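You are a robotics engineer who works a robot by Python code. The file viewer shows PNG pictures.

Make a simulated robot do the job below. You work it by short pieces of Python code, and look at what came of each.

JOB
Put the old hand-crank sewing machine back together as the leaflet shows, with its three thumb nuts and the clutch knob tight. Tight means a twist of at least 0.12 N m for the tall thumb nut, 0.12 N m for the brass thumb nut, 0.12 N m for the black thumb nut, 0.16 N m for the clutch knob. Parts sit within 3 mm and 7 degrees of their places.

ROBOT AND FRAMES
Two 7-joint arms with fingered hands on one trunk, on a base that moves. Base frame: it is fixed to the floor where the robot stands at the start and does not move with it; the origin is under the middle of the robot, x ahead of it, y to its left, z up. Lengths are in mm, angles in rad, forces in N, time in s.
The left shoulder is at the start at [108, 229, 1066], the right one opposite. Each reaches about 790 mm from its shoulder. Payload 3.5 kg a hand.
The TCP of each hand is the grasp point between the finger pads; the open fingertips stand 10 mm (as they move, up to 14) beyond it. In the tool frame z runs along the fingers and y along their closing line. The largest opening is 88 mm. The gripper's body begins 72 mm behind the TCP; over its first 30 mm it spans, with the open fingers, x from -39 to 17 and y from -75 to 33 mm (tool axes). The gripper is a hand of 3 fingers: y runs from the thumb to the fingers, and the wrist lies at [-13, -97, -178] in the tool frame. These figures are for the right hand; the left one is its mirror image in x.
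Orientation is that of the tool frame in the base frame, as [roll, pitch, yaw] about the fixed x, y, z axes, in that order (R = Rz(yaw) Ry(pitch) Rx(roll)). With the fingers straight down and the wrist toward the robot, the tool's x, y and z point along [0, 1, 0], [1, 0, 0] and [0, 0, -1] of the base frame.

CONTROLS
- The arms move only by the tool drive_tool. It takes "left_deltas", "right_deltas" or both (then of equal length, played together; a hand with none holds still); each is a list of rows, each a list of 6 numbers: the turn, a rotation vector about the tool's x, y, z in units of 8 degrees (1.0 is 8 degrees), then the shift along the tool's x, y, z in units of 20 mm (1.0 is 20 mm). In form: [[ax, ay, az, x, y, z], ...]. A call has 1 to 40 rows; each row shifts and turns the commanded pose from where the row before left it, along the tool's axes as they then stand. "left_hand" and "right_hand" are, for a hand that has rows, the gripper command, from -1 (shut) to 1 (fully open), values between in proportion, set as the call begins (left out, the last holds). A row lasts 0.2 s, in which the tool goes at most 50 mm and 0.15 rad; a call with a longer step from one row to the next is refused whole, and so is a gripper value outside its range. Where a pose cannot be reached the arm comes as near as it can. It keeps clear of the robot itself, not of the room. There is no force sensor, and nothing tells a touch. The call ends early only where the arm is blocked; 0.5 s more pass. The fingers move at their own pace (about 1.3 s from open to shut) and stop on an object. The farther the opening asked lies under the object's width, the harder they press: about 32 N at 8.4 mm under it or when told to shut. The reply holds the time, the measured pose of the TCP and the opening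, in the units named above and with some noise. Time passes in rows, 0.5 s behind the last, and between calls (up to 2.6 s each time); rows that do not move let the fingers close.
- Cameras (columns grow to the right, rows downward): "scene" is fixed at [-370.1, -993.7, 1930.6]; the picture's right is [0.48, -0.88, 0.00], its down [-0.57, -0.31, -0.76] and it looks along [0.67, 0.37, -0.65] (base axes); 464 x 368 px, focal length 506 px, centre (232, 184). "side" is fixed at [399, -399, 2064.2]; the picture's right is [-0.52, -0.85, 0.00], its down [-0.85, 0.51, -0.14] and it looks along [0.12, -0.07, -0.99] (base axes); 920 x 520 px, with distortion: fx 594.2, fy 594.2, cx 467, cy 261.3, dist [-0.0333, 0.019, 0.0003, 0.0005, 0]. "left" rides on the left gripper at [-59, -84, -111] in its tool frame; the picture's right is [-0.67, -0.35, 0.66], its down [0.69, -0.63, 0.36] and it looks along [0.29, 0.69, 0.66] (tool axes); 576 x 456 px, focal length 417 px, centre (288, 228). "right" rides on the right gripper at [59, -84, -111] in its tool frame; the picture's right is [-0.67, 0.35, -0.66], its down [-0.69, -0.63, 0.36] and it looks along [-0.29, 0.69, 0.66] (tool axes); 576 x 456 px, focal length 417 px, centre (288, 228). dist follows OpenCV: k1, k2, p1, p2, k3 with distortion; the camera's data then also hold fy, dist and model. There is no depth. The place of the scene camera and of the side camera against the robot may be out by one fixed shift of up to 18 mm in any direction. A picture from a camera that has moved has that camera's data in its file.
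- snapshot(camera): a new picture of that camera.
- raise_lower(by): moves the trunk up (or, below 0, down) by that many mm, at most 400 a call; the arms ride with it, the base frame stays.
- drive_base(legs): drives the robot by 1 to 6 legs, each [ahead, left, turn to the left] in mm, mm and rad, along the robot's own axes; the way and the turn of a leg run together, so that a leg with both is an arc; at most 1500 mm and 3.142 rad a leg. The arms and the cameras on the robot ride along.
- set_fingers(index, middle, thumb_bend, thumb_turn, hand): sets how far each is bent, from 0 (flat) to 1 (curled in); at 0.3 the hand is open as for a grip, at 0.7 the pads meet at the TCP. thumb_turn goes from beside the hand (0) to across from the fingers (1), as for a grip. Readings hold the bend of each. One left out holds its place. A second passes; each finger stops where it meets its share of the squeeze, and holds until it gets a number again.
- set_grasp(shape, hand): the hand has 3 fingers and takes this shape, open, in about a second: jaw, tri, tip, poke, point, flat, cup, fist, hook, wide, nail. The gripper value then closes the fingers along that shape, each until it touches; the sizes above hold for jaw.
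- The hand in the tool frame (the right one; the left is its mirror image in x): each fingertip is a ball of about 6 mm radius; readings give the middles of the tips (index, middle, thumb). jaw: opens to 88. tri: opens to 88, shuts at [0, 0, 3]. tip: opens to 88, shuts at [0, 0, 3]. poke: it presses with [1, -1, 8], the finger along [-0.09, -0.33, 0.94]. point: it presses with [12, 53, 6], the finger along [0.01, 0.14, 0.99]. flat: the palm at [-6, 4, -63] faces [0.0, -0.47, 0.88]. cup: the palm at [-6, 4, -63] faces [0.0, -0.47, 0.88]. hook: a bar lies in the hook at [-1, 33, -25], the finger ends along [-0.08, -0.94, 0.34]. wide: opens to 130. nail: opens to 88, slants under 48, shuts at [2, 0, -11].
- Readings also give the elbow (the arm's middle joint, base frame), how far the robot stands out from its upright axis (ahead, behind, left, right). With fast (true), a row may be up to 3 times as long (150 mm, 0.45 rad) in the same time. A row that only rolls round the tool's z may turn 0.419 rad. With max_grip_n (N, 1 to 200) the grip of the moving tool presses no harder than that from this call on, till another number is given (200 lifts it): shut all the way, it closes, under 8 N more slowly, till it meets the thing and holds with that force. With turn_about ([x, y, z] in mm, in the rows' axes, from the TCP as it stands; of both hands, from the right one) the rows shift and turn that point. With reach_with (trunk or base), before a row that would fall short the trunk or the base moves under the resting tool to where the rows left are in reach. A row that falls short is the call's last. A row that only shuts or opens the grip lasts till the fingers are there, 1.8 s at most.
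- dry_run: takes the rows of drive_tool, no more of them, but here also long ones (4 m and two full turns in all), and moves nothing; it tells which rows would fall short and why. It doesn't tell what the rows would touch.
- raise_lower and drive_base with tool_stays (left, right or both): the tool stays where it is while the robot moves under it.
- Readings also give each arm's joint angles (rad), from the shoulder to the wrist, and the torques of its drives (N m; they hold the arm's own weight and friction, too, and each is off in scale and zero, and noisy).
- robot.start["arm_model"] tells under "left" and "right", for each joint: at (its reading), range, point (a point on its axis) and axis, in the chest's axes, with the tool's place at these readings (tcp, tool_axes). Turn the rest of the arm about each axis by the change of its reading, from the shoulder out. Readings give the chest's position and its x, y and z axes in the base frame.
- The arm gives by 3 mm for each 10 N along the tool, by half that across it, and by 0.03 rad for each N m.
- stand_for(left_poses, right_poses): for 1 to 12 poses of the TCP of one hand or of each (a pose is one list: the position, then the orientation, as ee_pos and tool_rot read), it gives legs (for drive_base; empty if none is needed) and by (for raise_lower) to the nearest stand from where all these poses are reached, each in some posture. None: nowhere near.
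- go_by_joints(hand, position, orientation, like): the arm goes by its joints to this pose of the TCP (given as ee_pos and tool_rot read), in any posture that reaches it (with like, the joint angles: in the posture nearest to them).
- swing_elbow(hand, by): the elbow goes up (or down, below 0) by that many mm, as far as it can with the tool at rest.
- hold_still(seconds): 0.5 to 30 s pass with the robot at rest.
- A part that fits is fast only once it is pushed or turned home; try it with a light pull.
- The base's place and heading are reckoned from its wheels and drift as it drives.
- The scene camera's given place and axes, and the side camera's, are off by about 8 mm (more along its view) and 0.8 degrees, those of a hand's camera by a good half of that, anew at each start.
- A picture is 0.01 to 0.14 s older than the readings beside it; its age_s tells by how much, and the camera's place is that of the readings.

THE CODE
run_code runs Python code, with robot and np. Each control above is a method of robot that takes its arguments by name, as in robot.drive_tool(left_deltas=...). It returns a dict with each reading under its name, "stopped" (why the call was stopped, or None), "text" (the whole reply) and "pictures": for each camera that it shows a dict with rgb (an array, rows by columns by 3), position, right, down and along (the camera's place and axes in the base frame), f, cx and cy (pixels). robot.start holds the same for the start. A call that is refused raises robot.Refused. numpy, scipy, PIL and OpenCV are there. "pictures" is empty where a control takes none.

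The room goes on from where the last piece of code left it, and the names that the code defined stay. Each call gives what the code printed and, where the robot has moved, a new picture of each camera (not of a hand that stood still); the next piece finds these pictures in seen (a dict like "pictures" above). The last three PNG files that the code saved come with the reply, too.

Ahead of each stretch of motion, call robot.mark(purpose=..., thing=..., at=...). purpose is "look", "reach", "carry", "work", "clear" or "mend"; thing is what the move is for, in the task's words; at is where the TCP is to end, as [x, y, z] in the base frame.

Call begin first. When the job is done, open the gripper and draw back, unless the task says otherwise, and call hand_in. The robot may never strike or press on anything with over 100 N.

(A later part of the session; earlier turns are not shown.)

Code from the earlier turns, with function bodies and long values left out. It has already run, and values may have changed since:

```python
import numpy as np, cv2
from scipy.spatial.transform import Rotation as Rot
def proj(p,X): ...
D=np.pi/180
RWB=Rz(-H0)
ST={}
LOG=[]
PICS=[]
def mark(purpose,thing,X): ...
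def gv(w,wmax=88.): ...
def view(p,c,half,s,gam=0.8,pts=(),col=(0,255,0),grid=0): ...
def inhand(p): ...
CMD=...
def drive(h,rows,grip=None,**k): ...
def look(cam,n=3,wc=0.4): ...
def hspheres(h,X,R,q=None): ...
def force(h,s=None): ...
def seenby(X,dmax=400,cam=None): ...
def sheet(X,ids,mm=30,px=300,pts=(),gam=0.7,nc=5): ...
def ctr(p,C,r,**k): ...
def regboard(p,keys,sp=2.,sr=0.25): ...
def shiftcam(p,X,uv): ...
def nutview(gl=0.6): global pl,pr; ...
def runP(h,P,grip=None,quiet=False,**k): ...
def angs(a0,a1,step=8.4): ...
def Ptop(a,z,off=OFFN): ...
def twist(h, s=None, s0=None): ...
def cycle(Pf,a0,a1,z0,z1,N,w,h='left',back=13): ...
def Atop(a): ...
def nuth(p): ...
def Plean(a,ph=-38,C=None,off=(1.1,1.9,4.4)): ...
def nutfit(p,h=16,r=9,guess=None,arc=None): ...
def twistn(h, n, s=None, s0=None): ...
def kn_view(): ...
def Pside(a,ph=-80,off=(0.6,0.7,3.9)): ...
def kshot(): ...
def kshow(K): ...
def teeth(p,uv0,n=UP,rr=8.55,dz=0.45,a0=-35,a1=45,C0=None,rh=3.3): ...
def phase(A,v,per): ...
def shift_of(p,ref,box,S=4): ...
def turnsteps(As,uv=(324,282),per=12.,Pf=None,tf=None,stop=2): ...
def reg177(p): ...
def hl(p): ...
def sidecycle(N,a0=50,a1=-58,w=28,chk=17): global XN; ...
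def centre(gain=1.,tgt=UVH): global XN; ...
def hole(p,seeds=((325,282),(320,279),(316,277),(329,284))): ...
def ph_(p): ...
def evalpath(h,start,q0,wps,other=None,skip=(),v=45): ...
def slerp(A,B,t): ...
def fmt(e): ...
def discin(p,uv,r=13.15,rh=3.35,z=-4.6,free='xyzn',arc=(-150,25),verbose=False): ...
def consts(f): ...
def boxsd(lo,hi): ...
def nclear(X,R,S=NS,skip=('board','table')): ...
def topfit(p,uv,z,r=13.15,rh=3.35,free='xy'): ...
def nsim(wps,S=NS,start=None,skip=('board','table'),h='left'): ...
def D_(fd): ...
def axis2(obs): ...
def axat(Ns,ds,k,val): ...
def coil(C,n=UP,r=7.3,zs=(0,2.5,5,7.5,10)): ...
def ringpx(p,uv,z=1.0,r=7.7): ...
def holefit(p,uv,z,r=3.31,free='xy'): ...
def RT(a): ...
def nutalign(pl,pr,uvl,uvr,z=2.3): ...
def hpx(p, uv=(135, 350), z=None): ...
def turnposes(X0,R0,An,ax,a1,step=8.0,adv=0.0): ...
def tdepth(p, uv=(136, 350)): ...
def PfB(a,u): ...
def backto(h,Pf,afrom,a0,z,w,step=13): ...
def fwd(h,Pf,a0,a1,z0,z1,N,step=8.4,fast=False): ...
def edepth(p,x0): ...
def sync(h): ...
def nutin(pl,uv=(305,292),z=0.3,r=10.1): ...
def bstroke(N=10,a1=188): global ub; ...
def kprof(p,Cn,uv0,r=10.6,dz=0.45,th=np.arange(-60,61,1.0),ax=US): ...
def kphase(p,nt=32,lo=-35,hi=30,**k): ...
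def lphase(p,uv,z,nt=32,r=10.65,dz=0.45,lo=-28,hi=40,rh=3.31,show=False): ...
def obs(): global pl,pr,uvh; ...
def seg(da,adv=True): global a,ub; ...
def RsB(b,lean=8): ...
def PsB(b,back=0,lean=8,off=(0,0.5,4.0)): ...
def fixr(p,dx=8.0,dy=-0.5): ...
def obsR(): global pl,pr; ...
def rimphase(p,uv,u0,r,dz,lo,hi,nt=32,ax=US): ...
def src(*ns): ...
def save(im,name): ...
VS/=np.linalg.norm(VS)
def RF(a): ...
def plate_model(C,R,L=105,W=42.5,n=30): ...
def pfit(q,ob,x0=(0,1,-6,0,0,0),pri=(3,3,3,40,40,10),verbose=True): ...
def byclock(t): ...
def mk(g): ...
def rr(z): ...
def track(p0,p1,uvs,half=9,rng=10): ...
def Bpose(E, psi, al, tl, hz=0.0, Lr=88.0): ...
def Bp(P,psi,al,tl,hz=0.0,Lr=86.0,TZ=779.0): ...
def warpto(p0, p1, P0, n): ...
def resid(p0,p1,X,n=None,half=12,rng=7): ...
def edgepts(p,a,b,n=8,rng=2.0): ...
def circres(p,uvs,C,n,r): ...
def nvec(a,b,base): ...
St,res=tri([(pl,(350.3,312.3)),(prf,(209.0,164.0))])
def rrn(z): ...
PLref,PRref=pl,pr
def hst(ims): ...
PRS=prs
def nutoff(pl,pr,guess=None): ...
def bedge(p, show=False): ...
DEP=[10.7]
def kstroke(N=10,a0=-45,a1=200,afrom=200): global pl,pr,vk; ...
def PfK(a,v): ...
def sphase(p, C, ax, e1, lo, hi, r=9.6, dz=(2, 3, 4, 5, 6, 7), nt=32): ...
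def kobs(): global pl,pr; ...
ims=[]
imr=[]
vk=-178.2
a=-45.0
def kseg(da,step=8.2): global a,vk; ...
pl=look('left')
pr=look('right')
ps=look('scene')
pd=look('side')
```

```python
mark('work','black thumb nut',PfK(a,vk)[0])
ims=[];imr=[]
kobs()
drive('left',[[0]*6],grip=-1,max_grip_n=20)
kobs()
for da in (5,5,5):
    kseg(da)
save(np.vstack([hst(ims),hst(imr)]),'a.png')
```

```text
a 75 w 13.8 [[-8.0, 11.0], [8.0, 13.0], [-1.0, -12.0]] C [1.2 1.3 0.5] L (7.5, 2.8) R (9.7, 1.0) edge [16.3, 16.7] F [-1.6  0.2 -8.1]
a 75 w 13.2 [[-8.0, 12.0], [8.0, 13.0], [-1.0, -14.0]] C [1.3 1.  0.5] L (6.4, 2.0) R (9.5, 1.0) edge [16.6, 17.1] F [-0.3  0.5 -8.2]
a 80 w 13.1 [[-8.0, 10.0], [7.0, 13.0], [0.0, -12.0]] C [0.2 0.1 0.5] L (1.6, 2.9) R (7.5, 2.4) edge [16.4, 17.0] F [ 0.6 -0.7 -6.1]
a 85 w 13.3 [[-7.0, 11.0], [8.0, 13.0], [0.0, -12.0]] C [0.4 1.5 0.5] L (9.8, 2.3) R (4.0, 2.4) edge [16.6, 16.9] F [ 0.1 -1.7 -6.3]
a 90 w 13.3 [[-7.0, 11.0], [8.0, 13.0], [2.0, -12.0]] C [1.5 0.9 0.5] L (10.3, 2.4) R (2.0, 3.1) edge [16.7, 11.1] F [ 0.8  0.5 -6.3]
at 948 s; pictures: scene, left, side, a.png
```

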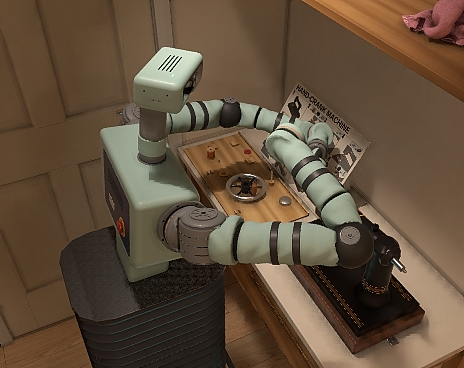

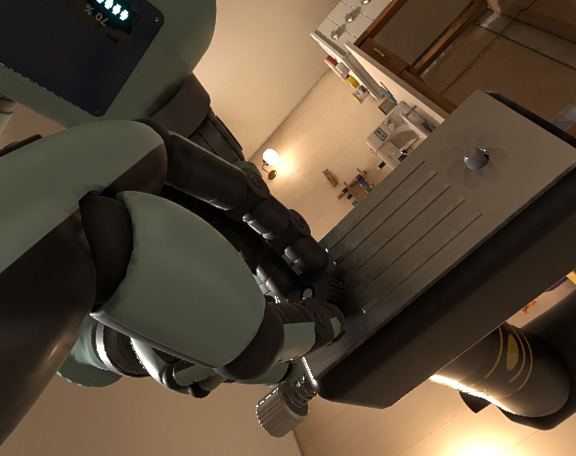

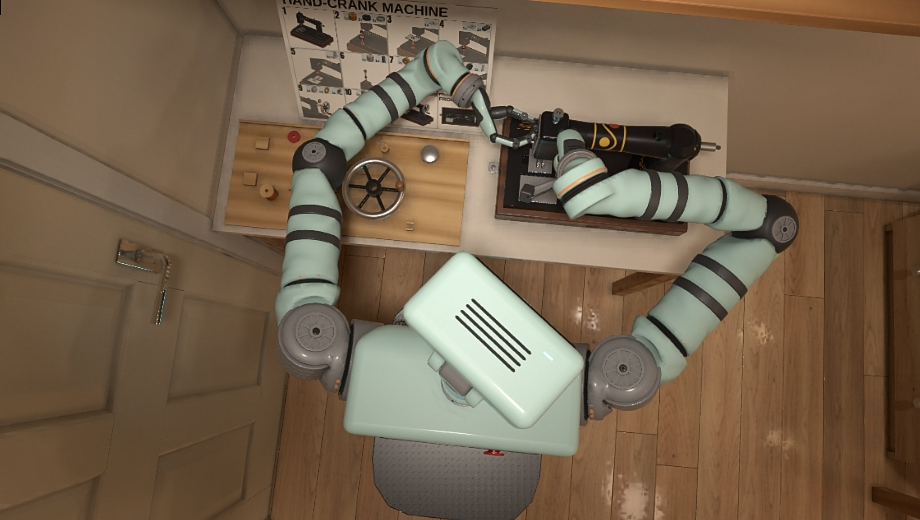

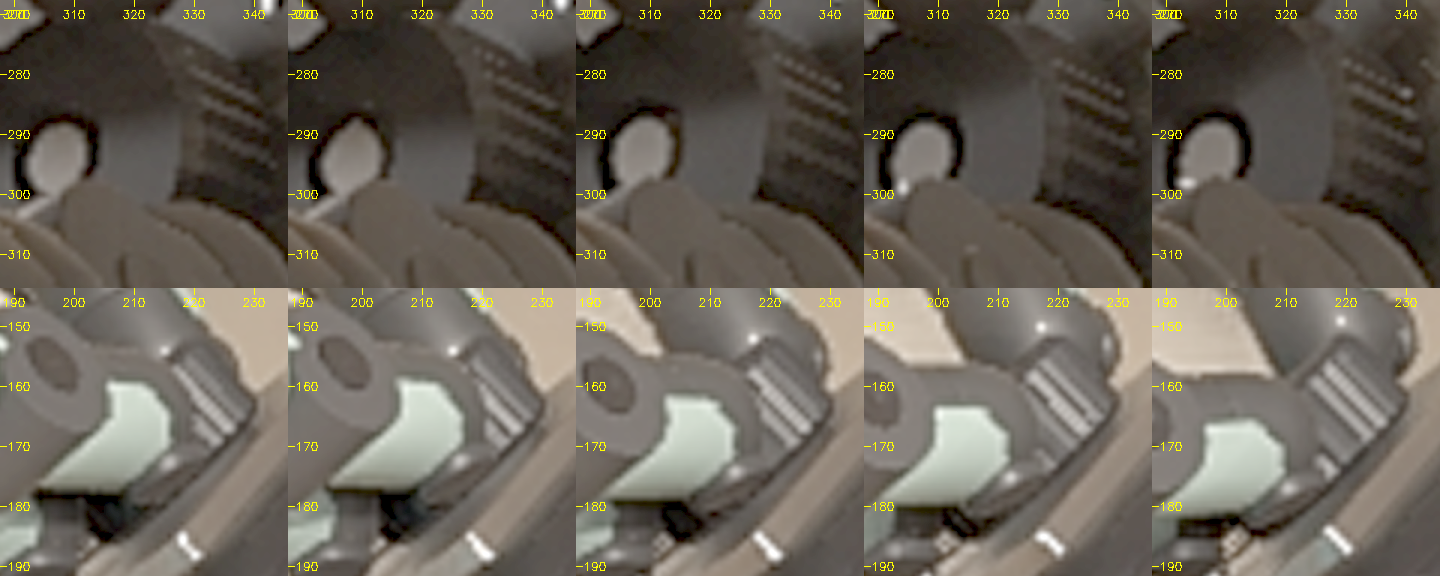

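```python
ims=[];imr=[]
for da in (5,5,5,5):
    kseg(da); print(ST['left_fingertips'])
save(np.vstack([hst(ims),hst(imr)]),'a.png')
```

```text
a 95 w 13.4 [[-7.0, 11.0], [8.0, 13.0], [2.0, -12.0]] C [1.7 0.5 0.5] L (7.4, 1.5) R (7.4, 4.5) edge [10.8, 10.6] F [ 2.3 -1.3 -6.2]
[[-6.9, 11.2, 2.6], [7.9, 13.2, 2.7], [1.5, -12.4, 1.5]]
a 100 w 13.4 [[-7.0, 11.0], [8.0, 13.0], [-0.0, -12.0]] C [0.6 0.1 0.5] L (1.3, 2.8) R (0.6, 7.8) edge [11.1, 17.6] F [ 0.9 -2.  -6.7]
[[-6.9, 11.2, 2.6], [7.9, 13.2, 2.7], [-0.5, -12.3, 2.0]]
a 105 w 13.3 [[-7.0, 11.0], [8.0, 13.0], [-0.0, -12.0]] C [ 0.3 -0.2  0.5] L (1.2, 2.6) R (6.4, 12.0) edge [17.1, 17.1] F [ 2.3 -0.6 -6.6]
[[-6.8, 10.9, 3.2], [7.9, 13.2, 2.7], [-0.5, -12.3, 2.0]]
a 110 w 13.2 [[-6.0, 12.0], [8.0, 13.0], [-0.0, -12.0]] C [0.2 0.  0.5] L (10.6, 3.1) R (9.8, 12.2) edge [16.9, 16.9] F [ 2.  -0.4 -5.9]
[[-6.5, 12.1, 3.2], [7.9, 13.2, 2.7], [-0.5, -12.3, 2.0]]
at 950 s; pictures: scene, left, side, a.png
```

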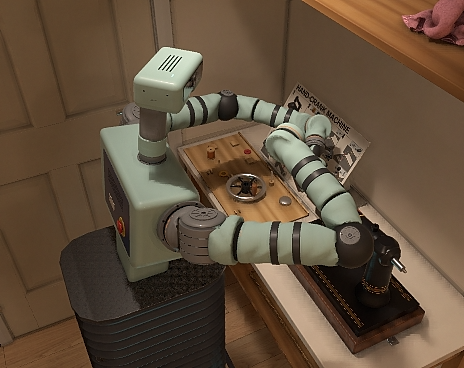

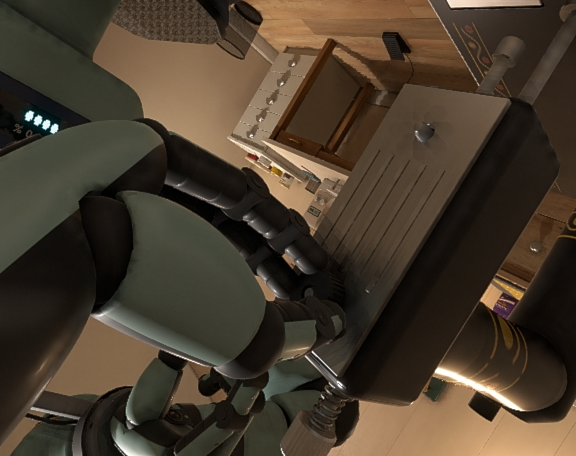

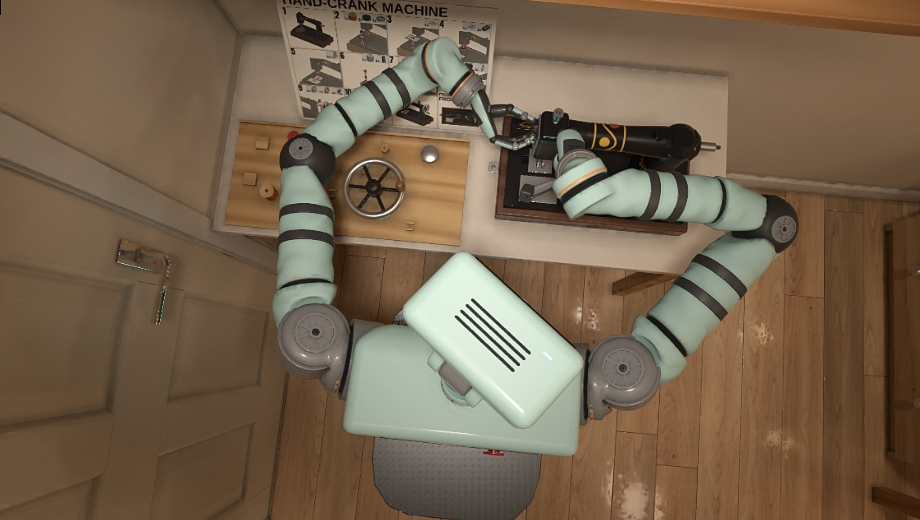

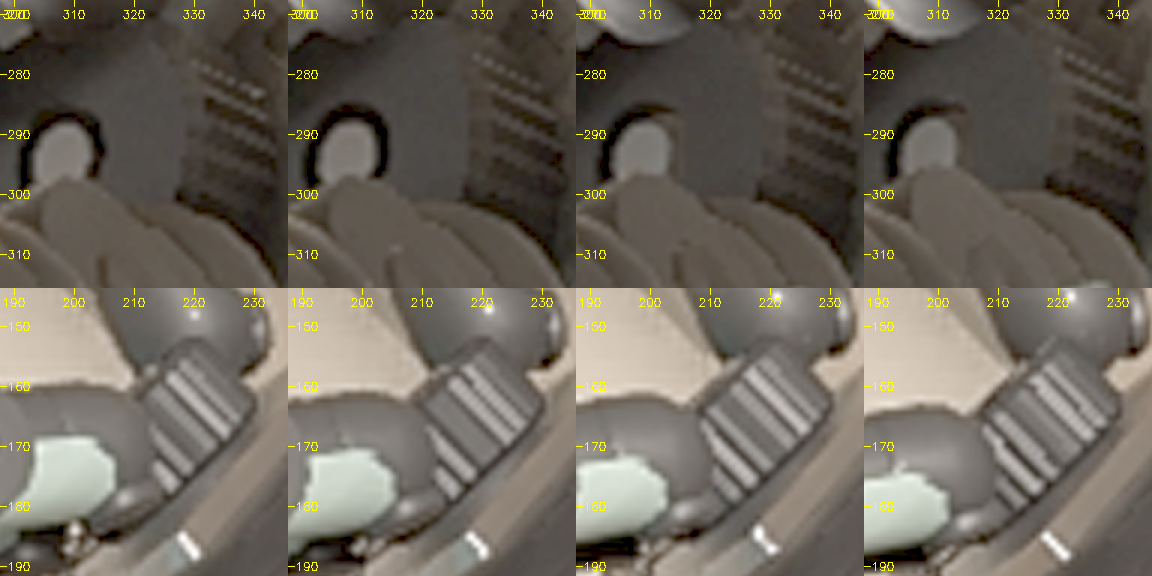

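```python
ims=[];imr=[]
for da in (28,28):
    kseg(da,step=9.5); print(ST['left_fingertips'])
save(np.vstack([hst(ims),hst(imr)]),'a.png')
```

```text
a 138 w 13.2 [[-6.0, 12.0], [8.0, 12.0], [-1.0, -11.0]] C [1.2 0.1 0.5] L (3.8, 1.6) R (4.2, 13.8) edge [17.2, 17.3] F [ 4.3 -0.5 -3. ]
[[-6.5, 12.1, 3.2], [7.5, 12.2, 2.9], [-1.0, -11.3, 2.4]]
a 166 w 13.2 [[-6.0, 12.0], [7.0, 13.0], [-0.0, -12.0]] C [ 0.7 -0.8  0.5] L (1.8, 1.4) R (10.3, 13.0) edge [17.2, 17.2] F [ 5.2 -0.9 -3.7]
[[-6.5, 12.1, 3.2], [6.8, 13.0, 2.9], [-0.2, -12.1, 1.6]]
at 952 s; pictures: scene, left, side, a.png
```

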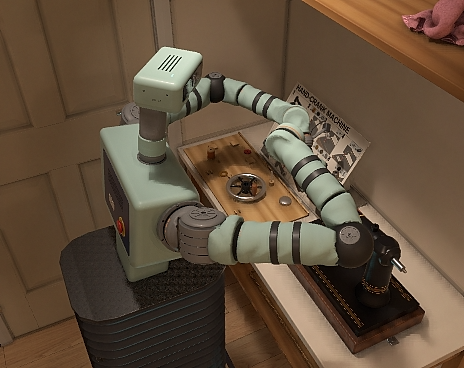

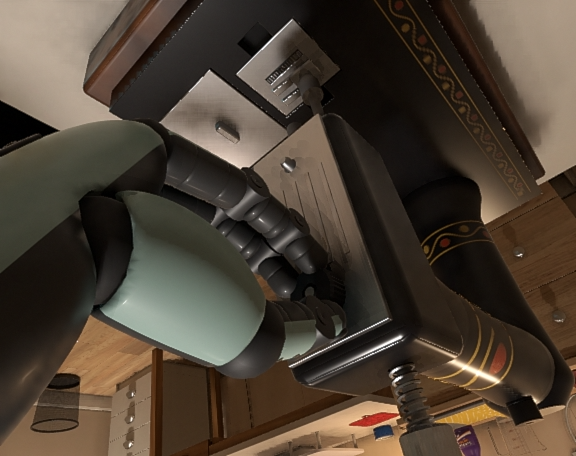

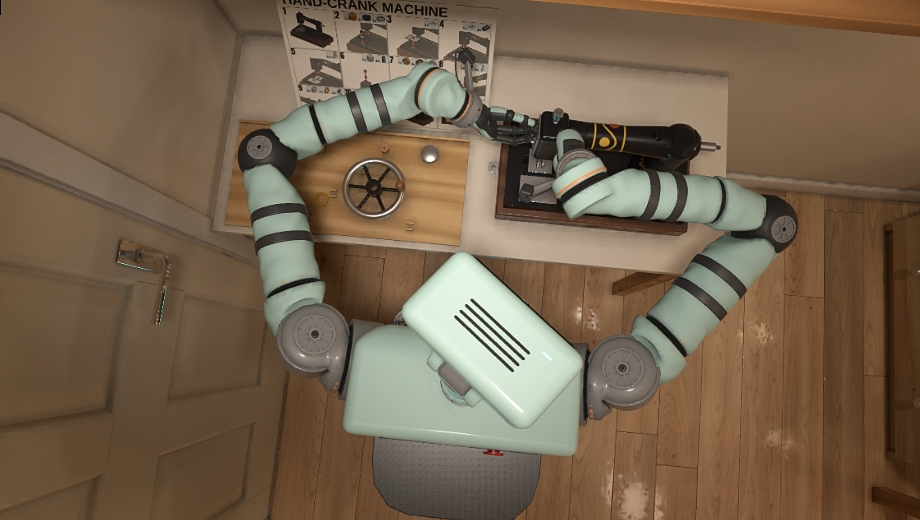

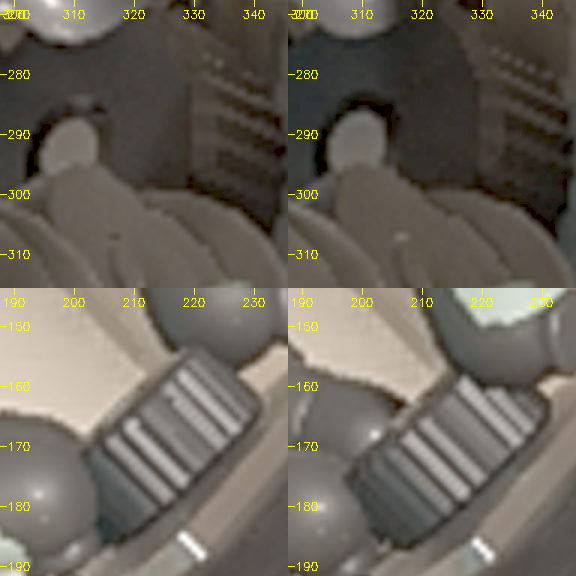

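```python
ims=[];imr=[]
for da in (17,17):
    kseg(da,step=8.6); print(ST['left_fingertips'])
save(np.vstack([hst(ims),hst(imr)]),'a.png')
```

```text
a 183 w 13.2 [[-6.0, 12.0], [7.0, 13.0], [-0.0, -12.0]] C [ 0.7 -1.   0.5] L (10.6, 0.6) R (5.0, 14.3) edge [17.6, 18.0] F [ 3.3 -1.3 -0.4]
[[-6.5, 12.1, 3.2], [6.8, 13.0, 2.9], [-0.2, -12.1, 1.6]]
a 200 w 13.3 [[-7.0, 12.0], [7.0, 13.0], [-0.0, -12.0]] C [ 0.7 -0.7  0.5] L (7.0, 3.8) R (9.2, 7.6) edge [17.3, 17.5] F [ 3.5 -0.   2.7]
[[-6.9, 12.1, 2.2], [6.8, 13.0, 2.9], [-0.2, -12.1, 1.6]]
at 954 s; pictures: scene, left, side, a.png
```

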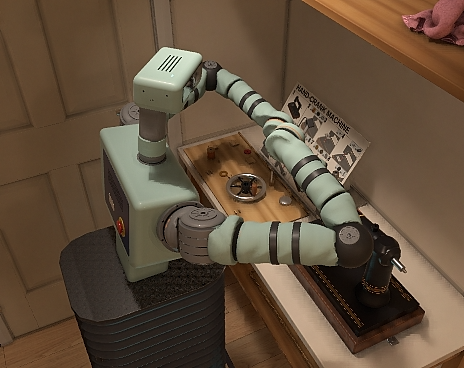

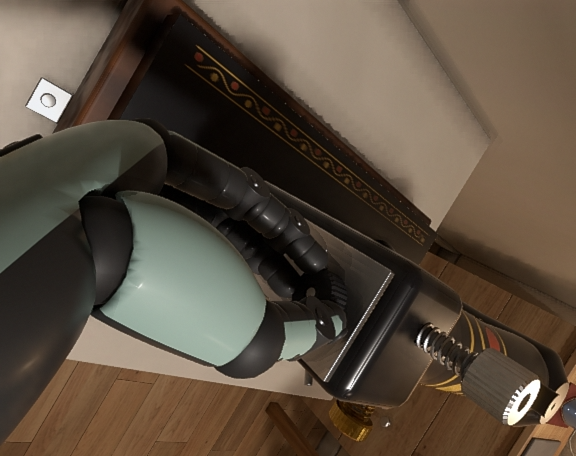

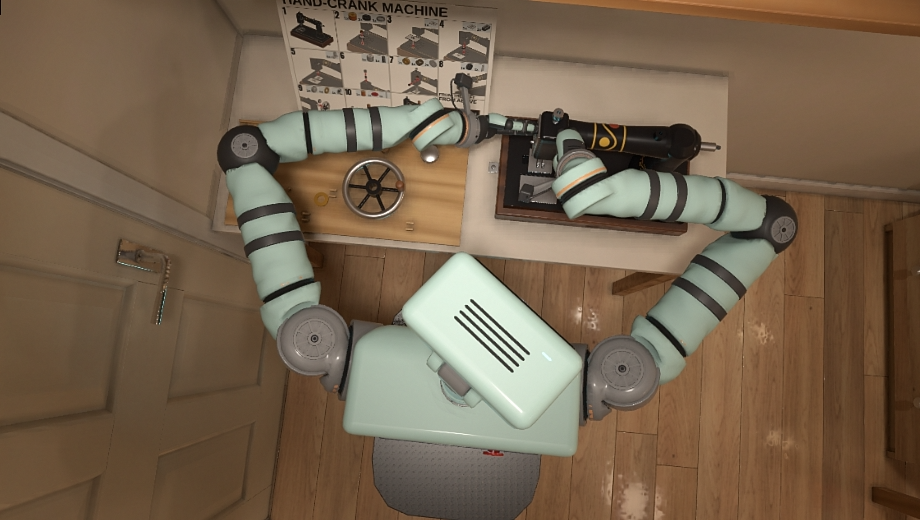

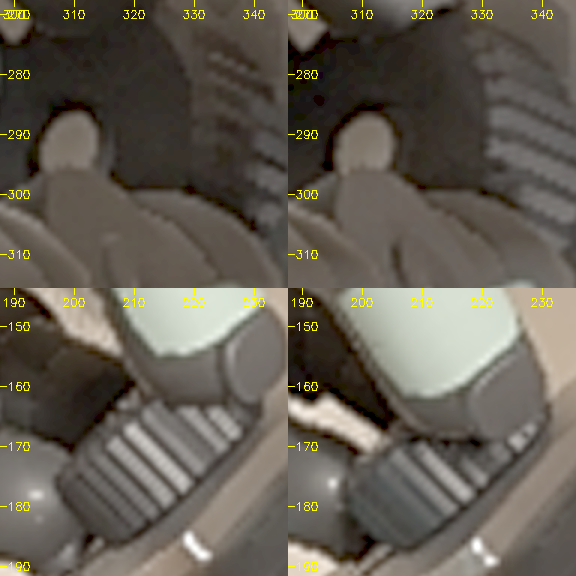

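```python
ims=[];imr=[]
drive('left',[[0]*6],grip=gv(29)); d=sync('left'); print(d)
vk=vk-0.5   # keep the same depth on the nut as the roll offset unwinds
A_=np.linspace(200,95,9)[1:]
runP('left',[PfK(x_,vk) for x_ in A_],quiet=True,fast=True); a=95.
kobs()
drive('left',[[0]*6],grip=-1,max_grip_n=20)
kobs()
kseg(17,step=8.6); print(ST['left_fingertips'])
save(np.vstack([hst(ims),hst(imr)]),'a.png')
```

```text
(array([ 0.2,  1.2, -0.7]), array([-0., -0., -0.]))
a 95 w 28.1 [[-8.0, 20.0], [7.0, 20.0], [-0.0, -22.0]] C [1.1 0.4 0.5] L (6.9, 0.9) R (9.0, 12.6) edge [17.2, 17.3] F [-0.6  1.9 -1. ]
a 95 w 14.1 [[-8.0, 16.0], [8.0, 11.0], [-1.0, -14.0]] C [-0.   0.1  0.5] L (3.3, 2.5) R (5.8, 1.9) edge [17.3, 12.6] F [-0.3  1.5  2.1]
a 112 w 13.9 [[-5.0, 18.0], [8.0, 7.0], [-1.0, -13.0]] C [1.3 0.7 0.5] L (11.0, 0.2) R (8.0, 1.1) edge [17.4, 17.7] F [-3.4  1.8  9. ]
[[-5.3, 18.5, 3.4], [7.6, 6.6, 1.6], [-0.7, -12.9, 1.6]]
at 960 s; pictures: scene, left, side, a.png
```

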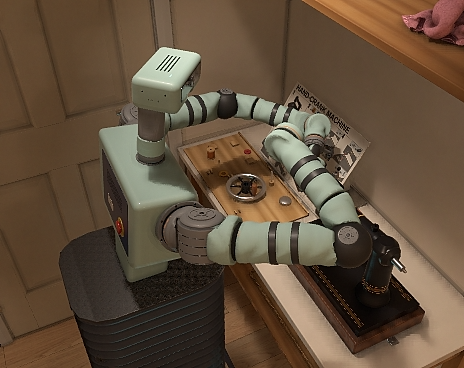

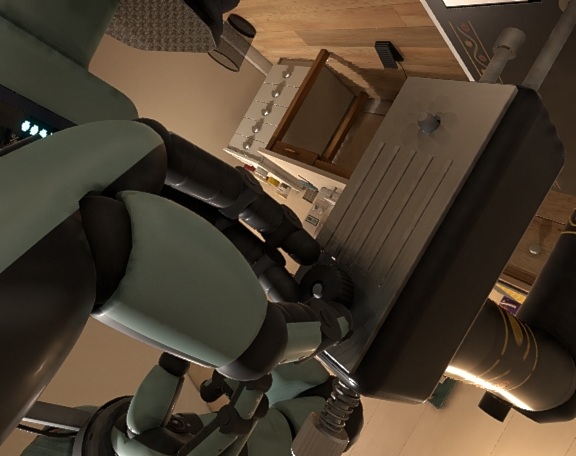

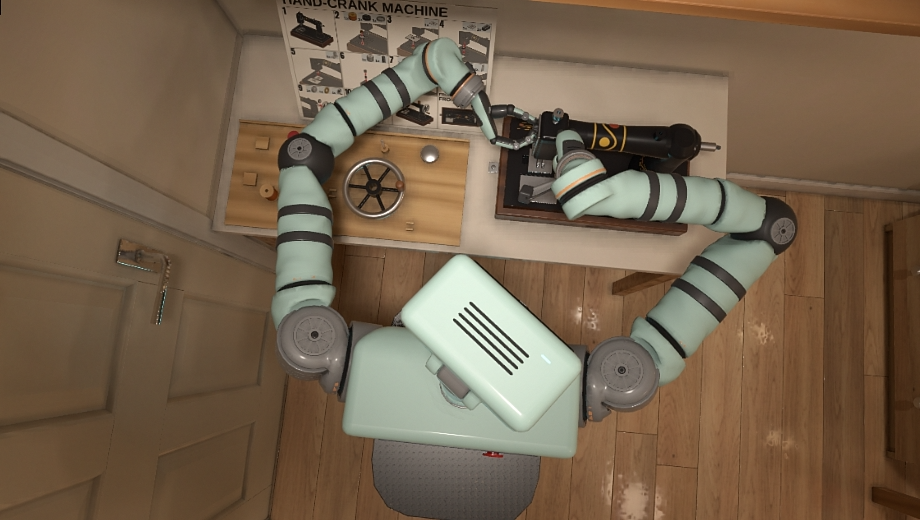

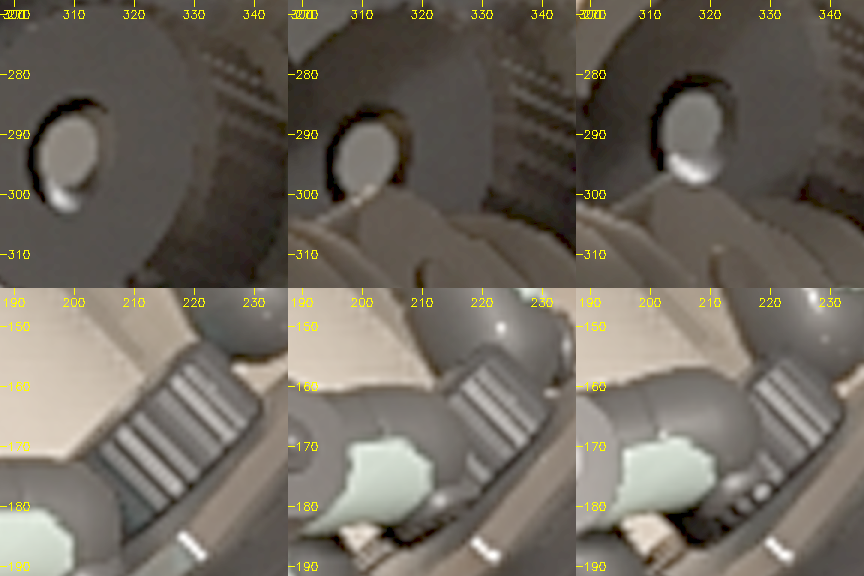

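```python
def toW(s,h):
    X=RWB@np.array(s[h+'_ee_pos']); R=RWB@Rot.from_euler('xyz',s[h+'_tool_rot']).as_matrix(); return X,R
for i,s in enumerate(LOG):
    for h in ('left','right'):
        if s.get(h+'_shape')=='tip' and s[h+'_width']<25 and s['clock']>560:
            X,R=toW(s,h); print(i,s['clock'],h,s[h+'_width'],X.round(1),'z',R[:,2].round(2),'y',R[:,1].round(2),s[h+'_fingertips'][0],s[h+'_fingertips'][2])
print(hspheres('right',np.zeros(3),np.eye(3)).round())
```

```text
0.71 -0.69] y [0.7  0.41 0.58] [0.8, 8.1, 2.7] [0.4, -9.9, 1.9]
338 641.0 right 4.1 [ 894.3 -313.1 1079.1] z [ 0.16  0.71 -0.69] y [0.7  0.41 0.58] [0.8, 8.1, 2.7] [0.4, -9.9, 1.9]
339 648.2 right 4.1 [ 894.8 -315.  1078.7] z [ 0.16  0.71 -0.69] y [0.7  0.41 0.58] [0.8, 8.1, 2.7] [0.4, -9.9, 1.9]
340 649.5 right 4.1 [ 894.7 -315.1 1078.7] z [ 0.16  0.71 -0.69] y [0.7  0.41 0.58] [0.8, 8.1, 2.7] [0.4, -9.9, 1.9]
341 650.8 right 4.1 [ 894.6 -315.  1078.7] z [ 0.16  0.71 -0.69] y [0.7  0.41 0.58] [0.8, 8.1, 2.7] [0.4, -9.9, 1.9]
342 652.2 right 4.1 [ 895.  -315.  1078.6] z [ 0.16  0.71 -0.69] y [0.7  0.41 0.58] [0.8, 8.1, 2.7] [0.4, -9.9, 1.9]
343 653.5 right 4.1 [ 894.6 -314.8 1078.8] z [ 0.16  0.71 -0.69] y [0.7  0.41 0.58] [0.8, 8.1, 2.7] [0.4, -9.9, 1.9]
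344 655.3 right 4.1 [ 895.1 -315.3 1078.7] z [ 0.16  0.71 -0.69] y [0.7  0.41 0.58] [0.8, 8.1, 2.7] [0.4, -9.9, 1.9]
345 657.8 right 4.1 [ 894.6 -315.2 1078.7] z [ 0.16  0.71 -0.69] y [0.7  0.41 0.58] [0.8, 8.1, 2.7] [0.4, -9.9, 1.9]
346 659.0 right 4.1 [ 895.  -315.1 1078.6] z [ 0.16  0.71 -0.69] y [0.7  0.41 0.58] [0.8, 8.1, 2.7] [0.4, -9.9, 1.9]
347 660.3 right 4.1 [ 894.7 -315.1 1078.7] z [ 0.16  0.71 -0.69] y [0.7  0.41 0.58] [0.8, 8.1, 2.7] [0.4, -9.9, 1.9]
348 664.2 right 4.1 [ 894.4 -315.3 1078.7] z [ 0.16  0.71 -0.69] y [0.7  0.41 0.58] [0.8, 8.1, 2.7] [0.4, -9.9, 1.9]
349 665.3 right 4.1 [ 894.6 -315.  1078.7] z [ 0.16  0.71 -0.69] y [0.7  0.41 0.58] [0.8, 8.1, 2.7] [0.4, -9.9, 1.9]
350 670.7 right 4.1 [ 894.9 -314.7 1078.7] z [ 0.16  0.71 -0.69] y [0.7  0.41 0.58] [0.8, 8.1, 2.7] [0.4, -9.9, 1.9]
351 672.0 right 4.1 [ 894.7 -315.  1078.7] z [ 0.16  0.71 -0.69] y [0.7  0.41 0.58] [0.8, 8.1, 2.7] [0.4, -9.9, 1.9]
352 675.7 right 4.1 [ 894.5 -315.2 1078.8] z [ 0.16  0.71 -0.69] y [0.7  0.41 0.58] [0.8, 8.1, 2.7] [0.4, -9.9, 1.9]
353 677.0 right 4.1 [ 894.7 -315.  1078.7] z [ 0.16  0.71 -0.69] y [0.7  0.41 0.58] [0.8, 8.1, 2.7] [0.4, -9.9, 1.9]
354 681.4 right 4.1 [ 895.2 -315.5 1078.3] z [ 0.16  0.71 -0.69] y [0.7  0.41 0.58] [0.8, 8.1, 2.7] [0.4, -9.9, 1.9]
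355 682.6 right 4.1 [ 894.6 -314.5 1078.4] z [ 0.16  0.71 -0.69] y [0.7  0.41 0.58] [0.8, 8.1, 2.7] [0.4, -9.9, 1.9]
356 686.3 right 4.1 [ 894.4 -314.4 1078.5] z [ 0.16  0.71 -0.69] y [0.7  0.41 0.58] [0.8, 8.1, 2.7] [0.4, -9.9, 1.9]
357 687.8 right 4.1 [ 894.5 -314.4 1078.5] z [ 0.16  0.71 -0.69] y [0.7  0.41 0.58] [0.8, 8.1, 2.7] [0.4, -9.9, 1.9]
358 692.3 right 4.1 [ 894.5 -314.4 1078.6] z [ 0.16  0.71 -0.69] y [0.7  0.41 0.58] [0.8, 8.1, 2.7] [0.4, -9.9, 1.9]
359 693.5 right 4.1 [ 894.6 -314.5 1078.4] z [ 0.16  0.71 -0.69] y [0.7  0.41 0.58] [0.8, 8.1, 2.7] [0.4, -9.9, 1.9]
360 697.0 right 4.1 [ 894.4 -314.8 1078.5] z [ 0.16  0.71 -0.69] y [0.7  0.41 0.58] [0.8, 8.1, 2.7] [0.4, -9.9, 1.9]
361 698.5 right 4.1 [ 894.6 -314.5 1078.4] z [ 0.16  0.71 -0.69] y [0.7  0.41 0.58] [0.8, 8.1, 2.7] [0.4, -9.9, 1.9]
362 703.4 right 4.1 [ 894.8 -314.8 1078.3] z [ 0.16  0.71 -0.69] y [0.7  0.41 0.58] [0.8, 8.1, 2.7] [0.4, -9.9, 1.9]
363 704.7 right 4.1 [ 894.6 -314.3 1078.4] z [ 0.16  0.71 -0.69] y [0.7  0.41 0.58] [0.8, 8.1, 2.7] [0.4, -9.9, 1.9]
364 708.4 right 4.1 [ 894.3 -314.5 1078.5] z [ 0.16  0.71 -0.69] y [0.7  0.41 0.58] [0.8, 8.1, 2.7] [0.4, -9.9, 1.9]
365 709.8 right 4.1 [ 894.7 -314.3 1078.4] z [ 0.16  0.71 -0.69] y [0.7  0.41 0.58] [0.8, 8.1, 2.7] [0.4, -9.9, 1.9]
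366 714.6 right 4.1 [ 894.8 -315.4 1079.6] z [ 0.16  0.71 -0.69] y [0.7  0.41 0.58] [0.8, 8.1, 2.7] [0.4, -9.9, 1.9]
367 716.0 right 4.1 [ 895.6 -314.3 1078.1] z [ 0.16  0.71 -0.69] y [0.7  0.41 0.58] [0.8, 8.1, 2.7] [0.4, -9.9, 1.9]
368 719.7 right 4.1 [ 895.5 -314.5 1078.1] z [ 0.16  0.71 -0.69] y [0.7  0.41 0.58] [0.8, 8.1, 2.7] [0.4, -9.9, 1.9]
369 720.2 right 4.1 [ 895.8 -314.3 1078.1] z [ 0.16  0.71 -0.69] y [0.7  0.41 0.58] [0.8, 8.1, 2.7] [0.4, -9.9, 1.9]
370 721.5 right 4.1 [ 895.6 -314.3 1078.2] z [ 0.16  0.71 -0.69] y [0.7  0.41 0.58] [0.8, 8.1, 2.7] [0.4, -9.9, 1.9]
371 726.0 right 4.1 [ 895.3 -317.1 1077.9] z [ 0.16  0.71 -0.69] y [0.7  0.41 0.58] [0.8, 8.1, 2.7] [0.4, -9.9, 1.9]
372 727.3 right 4.1 [ 894.3 -314.5 1077.3] z [ 0.16  0.71 -0.69] y [0.7  0.41 0.58] [0.8, 8.1, 2.7] [0.4, -9.9, 1.9]
373 730.9 right 4.1 [ 894.1 -314.5 1077.3] z [ 0.16  0.71 -0.69] y [0.7  0.41 0.58] [0.8, 8.1, 2.7] [0.4, -9.9, 1.9]
374 732.1 right 4.1 [ 894.3 -314.1 1077.4] z [ 0.16  0.71 -0.69] y [0.7  0.41 0.58] [0.8, 8.1, 2.7] [0.4, -9.9, 1.9]
375 736.5 right 4.1 [ 894.5 -314.6 1077.1] z [ 0.16  0.71 -0.69] y [0.7  0.41 0.58] [0.8, 8.1, 2.7] [0.4, -9.9, 1.9]
376 737.7 right 4.1 [ 894.4 -314.4 1077.2] z [ 0.16  0.71 -0.69] y [0.7  0.41 0.58] [0.8, 8.1, 2.7] [0.4, -9.9, 1.9]
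377 742.0 right 4.1 [ 894.3 -314.4 1077.3] z [ 0.16  0.71 -0.69] y [0.7  0.41 0.58] [0.8, 8.1, 2.7] [0.4, -9.9, 1.9]
378 743.2 right 4.1 [ 894.4 -314.4 1077.3] z [ 0.16  0.71 -0.69] y [0.7  0.41 0.58] [0.8, 8.1, 2.7] [0.4, -9.9, 1.9]
379 744.7 right 4.1 [ 894.5 -314.5 1077.3] z [ 0.16  0.71 -0.69] y [0.7  0.41 0.58] [0.8, 8.1, 2.7] [0.4, -9.9, 1.9]
380 745.4 right 4.1 [ 894.4 -314.1 1077.4] z [ 0.16  0.71 -0.69] y [0.7  0.41 0.58] [0.8, 8.1, 2.7] [0.4, -9.9, 1.9]
381 745.9 right 4.1 [ 894.6 -314.  1077.4] z [ 0.16  0.71 -0.69] y [0.7  0.41 0.58] [0.8, 8.1, 2.7] [0.4, -9.9, 1.9]
382 746.4 right 4.1 [ 894.6 -314.  1077.2] z [ 0.16  0.71 -0.69] y [0.7  0.41 0.58] [0.8, 8.1, 2.7] [0.4, -9.9, 1.9]
383 747.0 right 4.1 [ 894.5 -314.6 1077.3] z [ 0.16  0.71 -0.69] y [0.7  0.41 0.58] [0.8, 8.1, 2.7] [0.4, -9.9, 1.9]
384 748.5 right 4.1 [ 894.5 -314.2 1077.1] z [ 0.16  0.71 -0.69] y [0.7  0.41 0.58] [0.8, 8.1, 2.7] [0.4, -9.9, 1.9]
385 750.1 right 4.1 [ 893.6 -315.3 1078.4] z [ 0.16  0.71 -0.69] y [0.7  0.41 0.58] [0.8, 8.1, 2.7] [0.4, -9.9, 1.9]
386 751.8 right 4.1 [ 895.4 -316.1 1078.1] z [ 0.16  0.71 -0.69] y [0.7  0.41 0.58] [0.8, 8.1, 2.7] [0.4, -9.9, 1.9]
387 754.0 right 4.1 [ 895.9 -315.6 1077.7] z [ 0.15  0.71 -0.69] y [0.7  0.41 0.58] [0.8, 8.1, 2.7] [0.4, -9.9, 1.9]
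388 754.5 right 4.1 [ 895.9 -314.2 1077. ] z [ 0.16  0.71 -0.69] y [0.7  0.41 0.58] [0.8, 8.1, 2.7] [0.4, -9.9, 1.9]
389 755.0 right 4.1 [ 895.8 -314.7 1076.8] z [ 0.16  0.71 -0.69] y [0.7  0.41 0.58] [0.8, 8.1, 2.7] [0.4, -9.9, 1.9]
390 755.9 right 4.1 [ 895.6 -314.8 1077.1] z [ 0.16  0.71 -0.69] y [0.7  0.41 0.58] [0.8, 8.1, 2.7] [0.4, -9.9, 1.9]
391 757.4 right 4.1 [ 895.5 -314.1 1076.9] z [ 0.16  0.71 -0.69] y [0.7  0.41 0.58] [0.8, 8.1, 2.7] [0.4, -9.9, 1.9]
394 764.5 right 16.0 [ 889.3 -267.9 1029.4] z [ 0.21 -0.08 -0.98] y [ 0.    1.   -0.08] [0.2, 13.8, 2.9] [-0.3, -13.1, 2.1]
395 765.2 right 13.9 [ 887.8 -269.  1029.2] z [ 0.21 -0.02 -0.98] y [ 0.    1.   -0.02] [-0.1, 14.7, 3.1] [-0.3, -13.1, 2.1]
396 765.9 right 13.8 [ 887.8 -269.5 1029.2] z [ 0.21  0.04 -0.98] y [0.   1.   0.05] [-0.1, 14.7, 3.1] [-1.3, -11.9, 2.0]
397 766.6 right 14.2 [ 888.  -269.3 1033.3] z [ 0.21  0.13 -0.97] y [0.   0.99 0.13] [0.2, 13.6, 2.6] [0.0, -12.4, 1.5]
398 767.5 right 14.1 [ 887.9 -269.6 1033.6] z [ 0.21  0.19 -0.96] y [0.   0.98 0.19] [0.2, 13.6, 2.6] [-1.1, -12.7, 1.6]
401 771.2 right 11.5 [ 888.4 -267.6 1028.7] z [ 0.21  0.   -0.98] y [-0.  1.  0.] [0.0, 14.2, 4.0] [-1.8, -13.4, 2.5]
402 771.6 right 11.0 [ 888.5 -267.4 1028.8] z [ 0.21  0.   -0.98] y [-0.  1.  0.] [0.2, 12.9, 4.0] [0.1, -13.4, 2.1]
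403 772.3 right 11.0 [ 888.6 -267.7 1028.7] z [ 0.21  0.07 -0.98] y [0.   1.   0.07] [-0.2, 14.4, 4.1] [0.1, -13.4, 2.1]
404 773.0 right 11.4 [ 889.1 -269.4 1029.9] z [ 0.21  0.15 -0.97] y [0.   0.99 0.15] [-0.2, 14.4, 4.1] [-0.9, -12.4, 2.0]
405 773.6 right 11.5 [ 888.5 -269.8 1030.1] z [ 0.21  0.23 -0.95] y [0.   0.97 0.23] [-0.2, 14.4, 4.1] [0.1, -12.2, 1.6]
[[   0.   14.    0.    9.]
 [   0.  -14.    0.    9.]
 [  -2.   26.  -22.   11.]
 [   0.  -25.  -22.   11.]
 [  -4.   30.  -48.   15.]
 [  -7.    5.  -40.   14.]
 [   0.  -38.  -48.   16.]
 [  -3.   10.  -76.   25.]
 [  -3.  -15.  -92.   28.]
 [   5.  -45.  -72.   21.]
 [  -5.  -40. -110.   32.]
 [ -13.  -65. -135.   43.]
 [ -13.  -97. -178.   50.]
 [  63.  -94. -120.   18.]
 [  35.  -80. -130.   14.]]
at 960 s; pictures: none, as the robot has not moved
```

```python
PI={p['id']:p for p in PICS}
sw=[s for s in seenby((869,135,815),420) if PI[s[0]]['cam'] in('left','right')]
print(sw)
ss=[s for s in seenby((941,-510,1033),600) if PI[s[0]]['cam'] in('left','right')]
print(ss[:80])
```

```text
[(25, [255, 23], 312), (26, [243, 23], 310), (71, [253, 126], 286), (72, [188, 121], 269), (73, [188, 121], 269), (74, [257, 111], 277), (79, [456, 103], 261), (83, [456, 103], 261), (103, [537, 90], 209), (106, [532, 95], 210), (322, [125, 380], 213), (323, [92, 335], 218), (324, [106, 340], 225), (325, [106, 340], 226), (326, [152, 350], 237), (327, [151, 350], 237), (342, [91, 335], 218), (343, [103, 343], 225), (344, [145, 394], 230)]
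[(1, [155, 285], 396), (11, [155, 288], 398), (16, [28, 15], 482), (189, [156, 193], 428), (191, [158, 193], 429), (193, [157, 194], 429), (195, [157, 194], 428), (197, [155, 193], 429), (199, [157, 193], 428), (201, [153, 192], 423), (218, [546, 404], 419), (220, [521, 376], 424), (222, [491, 342], 430), (224, [461, 311], 435), (226, [434, 283], 438), (228, [406, 258], 442), (230, [380, 235], 442), (232, [353, 213], 442), (234, [324, 192], 440), (236, [298, 172], 437), (241, [565, 429], 413), (243, [491, 342], 429), (245, [426, 275], 438), (247, [364, 221], 441), (249, [301, 175], 437), (252, [372, 230], 442), (254, [301, 177], 438), (257, [372, 229], 442), (259, [302, 176], 438), (262, [373, 229], 441), (264, [302, 176], 437), (267, [372, 228], 441), (269, [301, 176], 437), (272, [374, 230], 439), (274, [309, 179], 436), (287, [559, 421], 411), (289, [533, 389], 417), (291, [507, 360], 422), (293, [480, 331], 425), (300, [551, 408], 418), (302, [526, 378], 424), (311, [174, 232], 384), (328, [178, 235], 387), (330, [174, 232], 382), (332, [167, 230], 378), (334, [151, 223], 372), (345, [166, 233], 383), (347, [158, 231], 381), (349, [143, 223], 373), (351, [139, 223], 373), (367, [175, 232], 386), (369, [166, 229], 381), (371, [153, 222], 374), (373, [149, 220], 373), (380, [174, 237], 387), (382, [173, 239], 391), (384, [170, 237], 387), (386, [168, 236], 386), (422, [224, 118], 374), (424, [125, 317], 376), (434, [182, 293], 411), (436, [182, 293], 411), (438, [181, 293], 411), (440, [182, 293], 411), (442, [182, 293], 411), (444, [181, 293], 411), (446, [182, 293], 411), (448, [181, 293], 411), (450, [181, 293], 411), (452, [181, 293], 411), (454, [182, 293], 411), (458, [182, 293], 411), (478, [524, 414], 480), (486, [542, 174], 565), (487, [531, 420], 494), (489,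 [521, 415], 452), (491, [520, 413], 447), (493, [516, 413], 443), (495, [516, 413], 442), (497, [515, 411], 439)]
at 960 s; pictures: none, as the robot has not moved
```

```python
save(sheet((869,125,820),[71,72,79,103,323,326],mm=85,px=600,nc=3),'a.png')
pd=look('side',n=6); ps=look('scene',n=6)
save(hst([view(pd,(375,188),45,9,0.8),view(ps,(247,187),32,810/64,0.8)]),'b.png')
save(hst([view(pd,(695,145),45,9,0.8),view(ps,(390,260),32,810/64,0.8)]),'c.png')
```

```text
Traceback (most recent call last):
  File "code503", line 2, in <module>
    pd=look('side',n=6); ps=look('scene',n=6)
TypeError: toW() missing 1 required positional argument: 'h'
at 960 s; pictures: a.png
```

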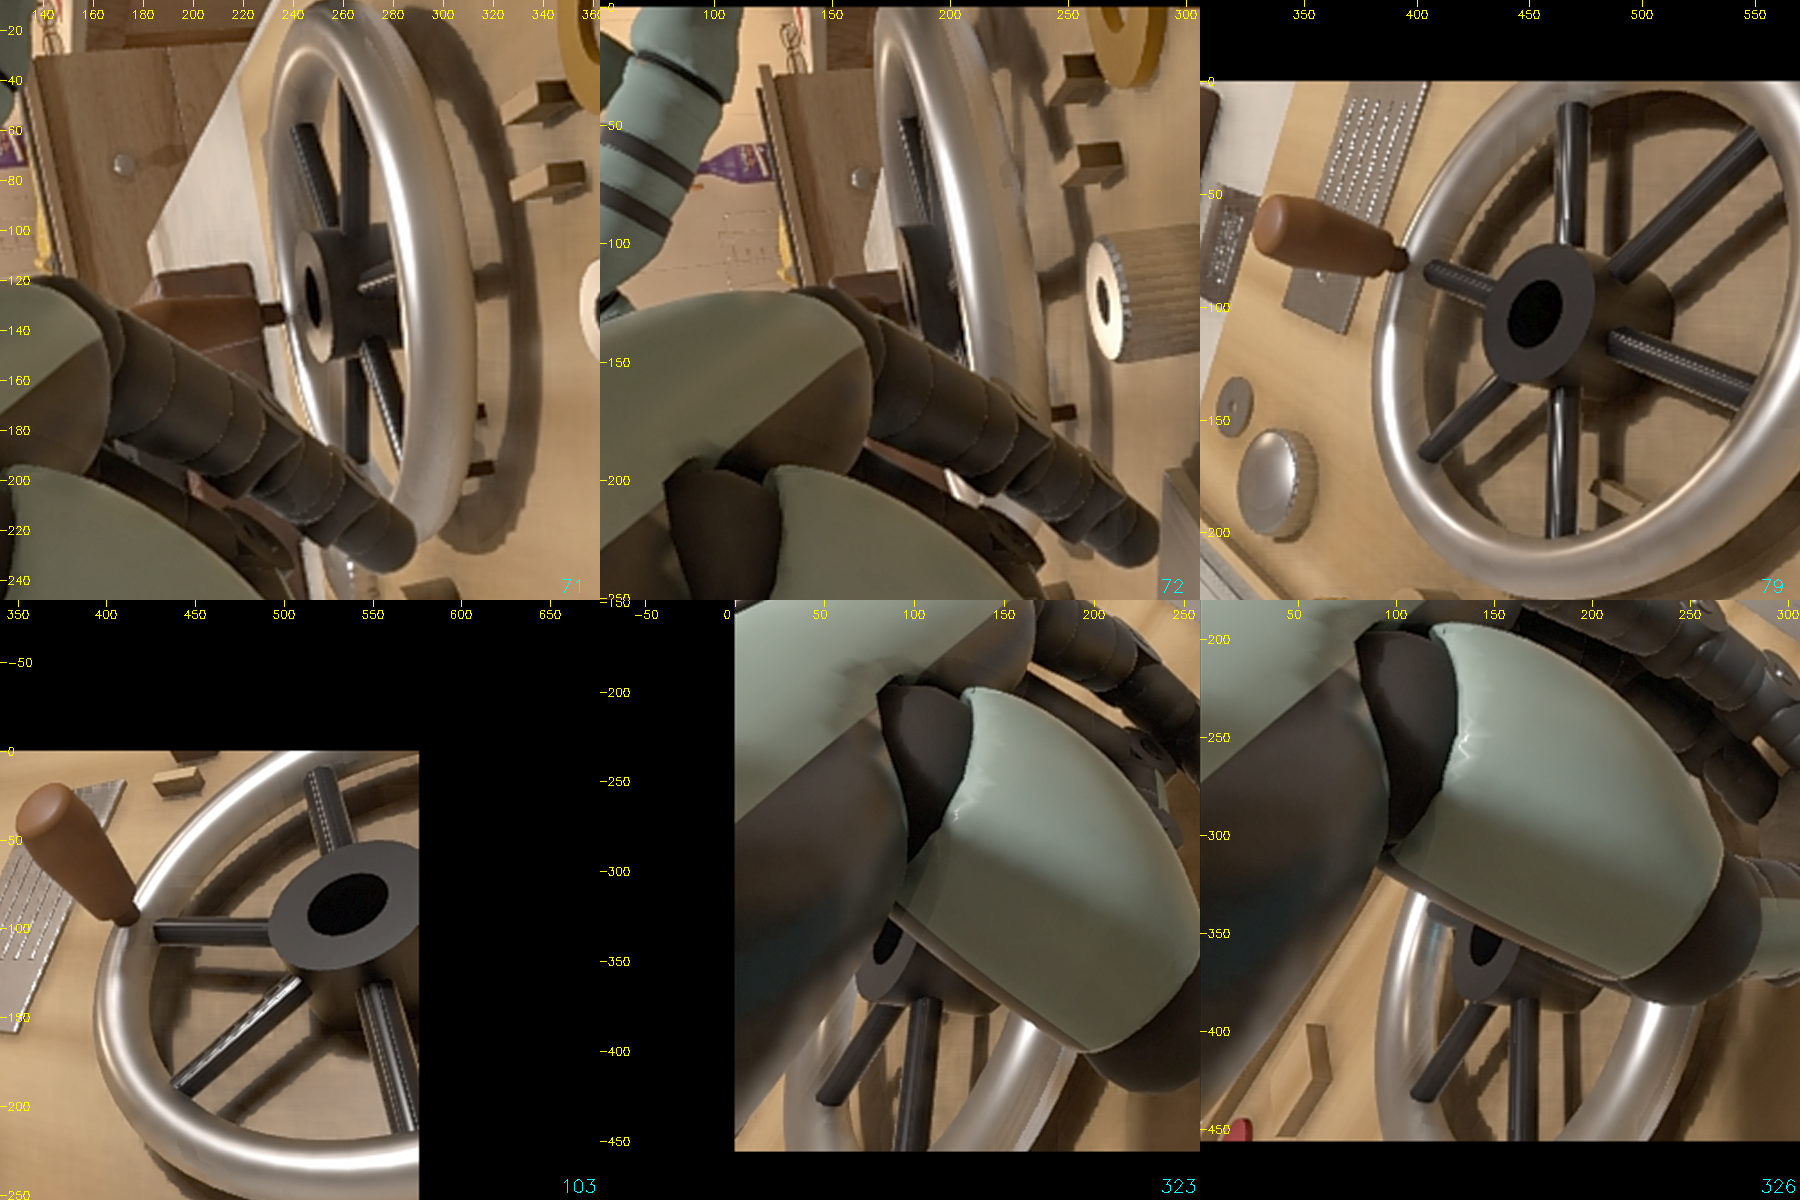

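```python
import dis,gc,types
users=[n for n,f in list(globals().items()) if isinstance(f,types.FunctionType) and 'toW' in f.__code__.co_names]
print(users)
print([f for f in gc.get_objects() if isinstance(f,types.FunctionType) and f.__name__=='toW'])
for n in users:
    if n in('look','upd') or len(users)<4: print('=====',n); dis.dis(globals()[n])
```

```text
['_look', 'gpose']
[<function toW at 0x7f746464dc60>]
===== _look
 23           RESUME                   0

 24           LOAD_CONST               1 (0)
              STORE_FAST               2 (acc)

 25           LOAD_GLOBAL              1 (range + NULL)
              LOAD_FAST                1 (n)
              CALL                     1
              GET_ITER
      L1:     FOR_ITER                54 (to L2)
              STORE_FAST               3 (i)

 26           LOAD_GLOBAL              2 (robot)
              LOAD_ATTR                5 (snapshot + NULL|self)
              LOAD_FAST                0 (cam)
              LOAD_CONST               2 (('camera',))
              CALL_KW                  1
              LOAD_CONST               3 ('pictures')
              BINARY_SUBSCR
              LOAD_FAST                0 (cam)
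              BINARY_SUBSCR
              STORE_FAST_LOAD_FAST    66 (p, acc)
              LOAD_FAST                4 (p)
              LOAD_CONST               4 ('rgb')
              BINARY_SUBSCR
              LOAD_ATTR                7 (astype + NULL|self)
              LOAD_GLOBAL              8 (float)
              CALL                     1
              BINARY_OP                0 (+)
              STORE_FAST               2 (acc)
              JUMP_BACKWARD           56 (to L1)

 25   L2:     END_FOR
              POP_TOP

 27           LOAD_GLOBAL             11 (toW + NULL)
              LOAD_FAST_CHECK          4 (p)
              CALL                     1
              STORE_FAST_LOAD_FAST    66 (p, acc)
              LOAD_FAST                1 (n)
              BINARY_OP               11 (/)
              LOAD_ATTR               13 (round + NULL|self)
              CALL                     0
              LOAD_ATTR                7 (astype + NULL|self)
              LOAD_GLOBAL             14 (np)
              LOAD_ATTR               16 (uint8)
              CALL                     1
              LOAD_FAST                4 (p)
              LOAD_CONST               4 ('rgb')
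              STORE_SUBSCR
              LOAD_FAST_LOAD_FAST      4 (cam, p)
              LOAD_CONST               5 ('cam')
              STORE_SUBSCR
              LOAD_GLOBAL             19 (dict + NULL)
              LOAD_GLOBAL             20 (ST)
              CALL                     1
              LOAD_FAST                4 (p)
              LOAD_CONST               6 ('st')
              STORE_SUBSCR
              LOAD_GLOBAL             23 (len + NULL)
              LOAD_GLOBAL             24 (PICS)
              CALL                     1
              LOAD_FAST                4 (p)
              LOAD_CONST               7 ('id')
              STORE_SUBSCR
              LOAD_GLOBAL             24 (PICS)
              LOAD_ATTR               27 (append + NULL|self)
              LOAD_FAST                4 (p)
              CALL                     1
              POP_TOP

 28           LOAD_FAST                4 (p)
              RETURN_VALUE
===== gpose
 26           RESUME                   0

 27           LOAD_GLOBAL              1 (toW + NULL)
              LOAD_GLOBAL              2 (robot)
              LOAD_ATTR                5 (snapshot + NULL|self)
              LOAD_FAST                0 (h)
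              LOAD_CONST               1 (('camera',))
              CALL_KW                  1
              LOAD_CONST               2 ('pictures')
              BINARY_SUBSCR
              LOAD_FAST                0 (h)
              BINARY_SUBSCR
              CALL                     1
              STORE_FAST_LOAD_FAST    16 (p, h)
              LOAD_FAST                1 (p)
              LOAD_CONST               3 ('cam')
              STORE_SUBSCR
              LOAD_GLOBAL              7 (G + NULL)
              LOAD_FAST                1 (p)
              CALL                     1
              RETURN_VALUE
at 960 s; pictures: none, as the robot has not moved
```

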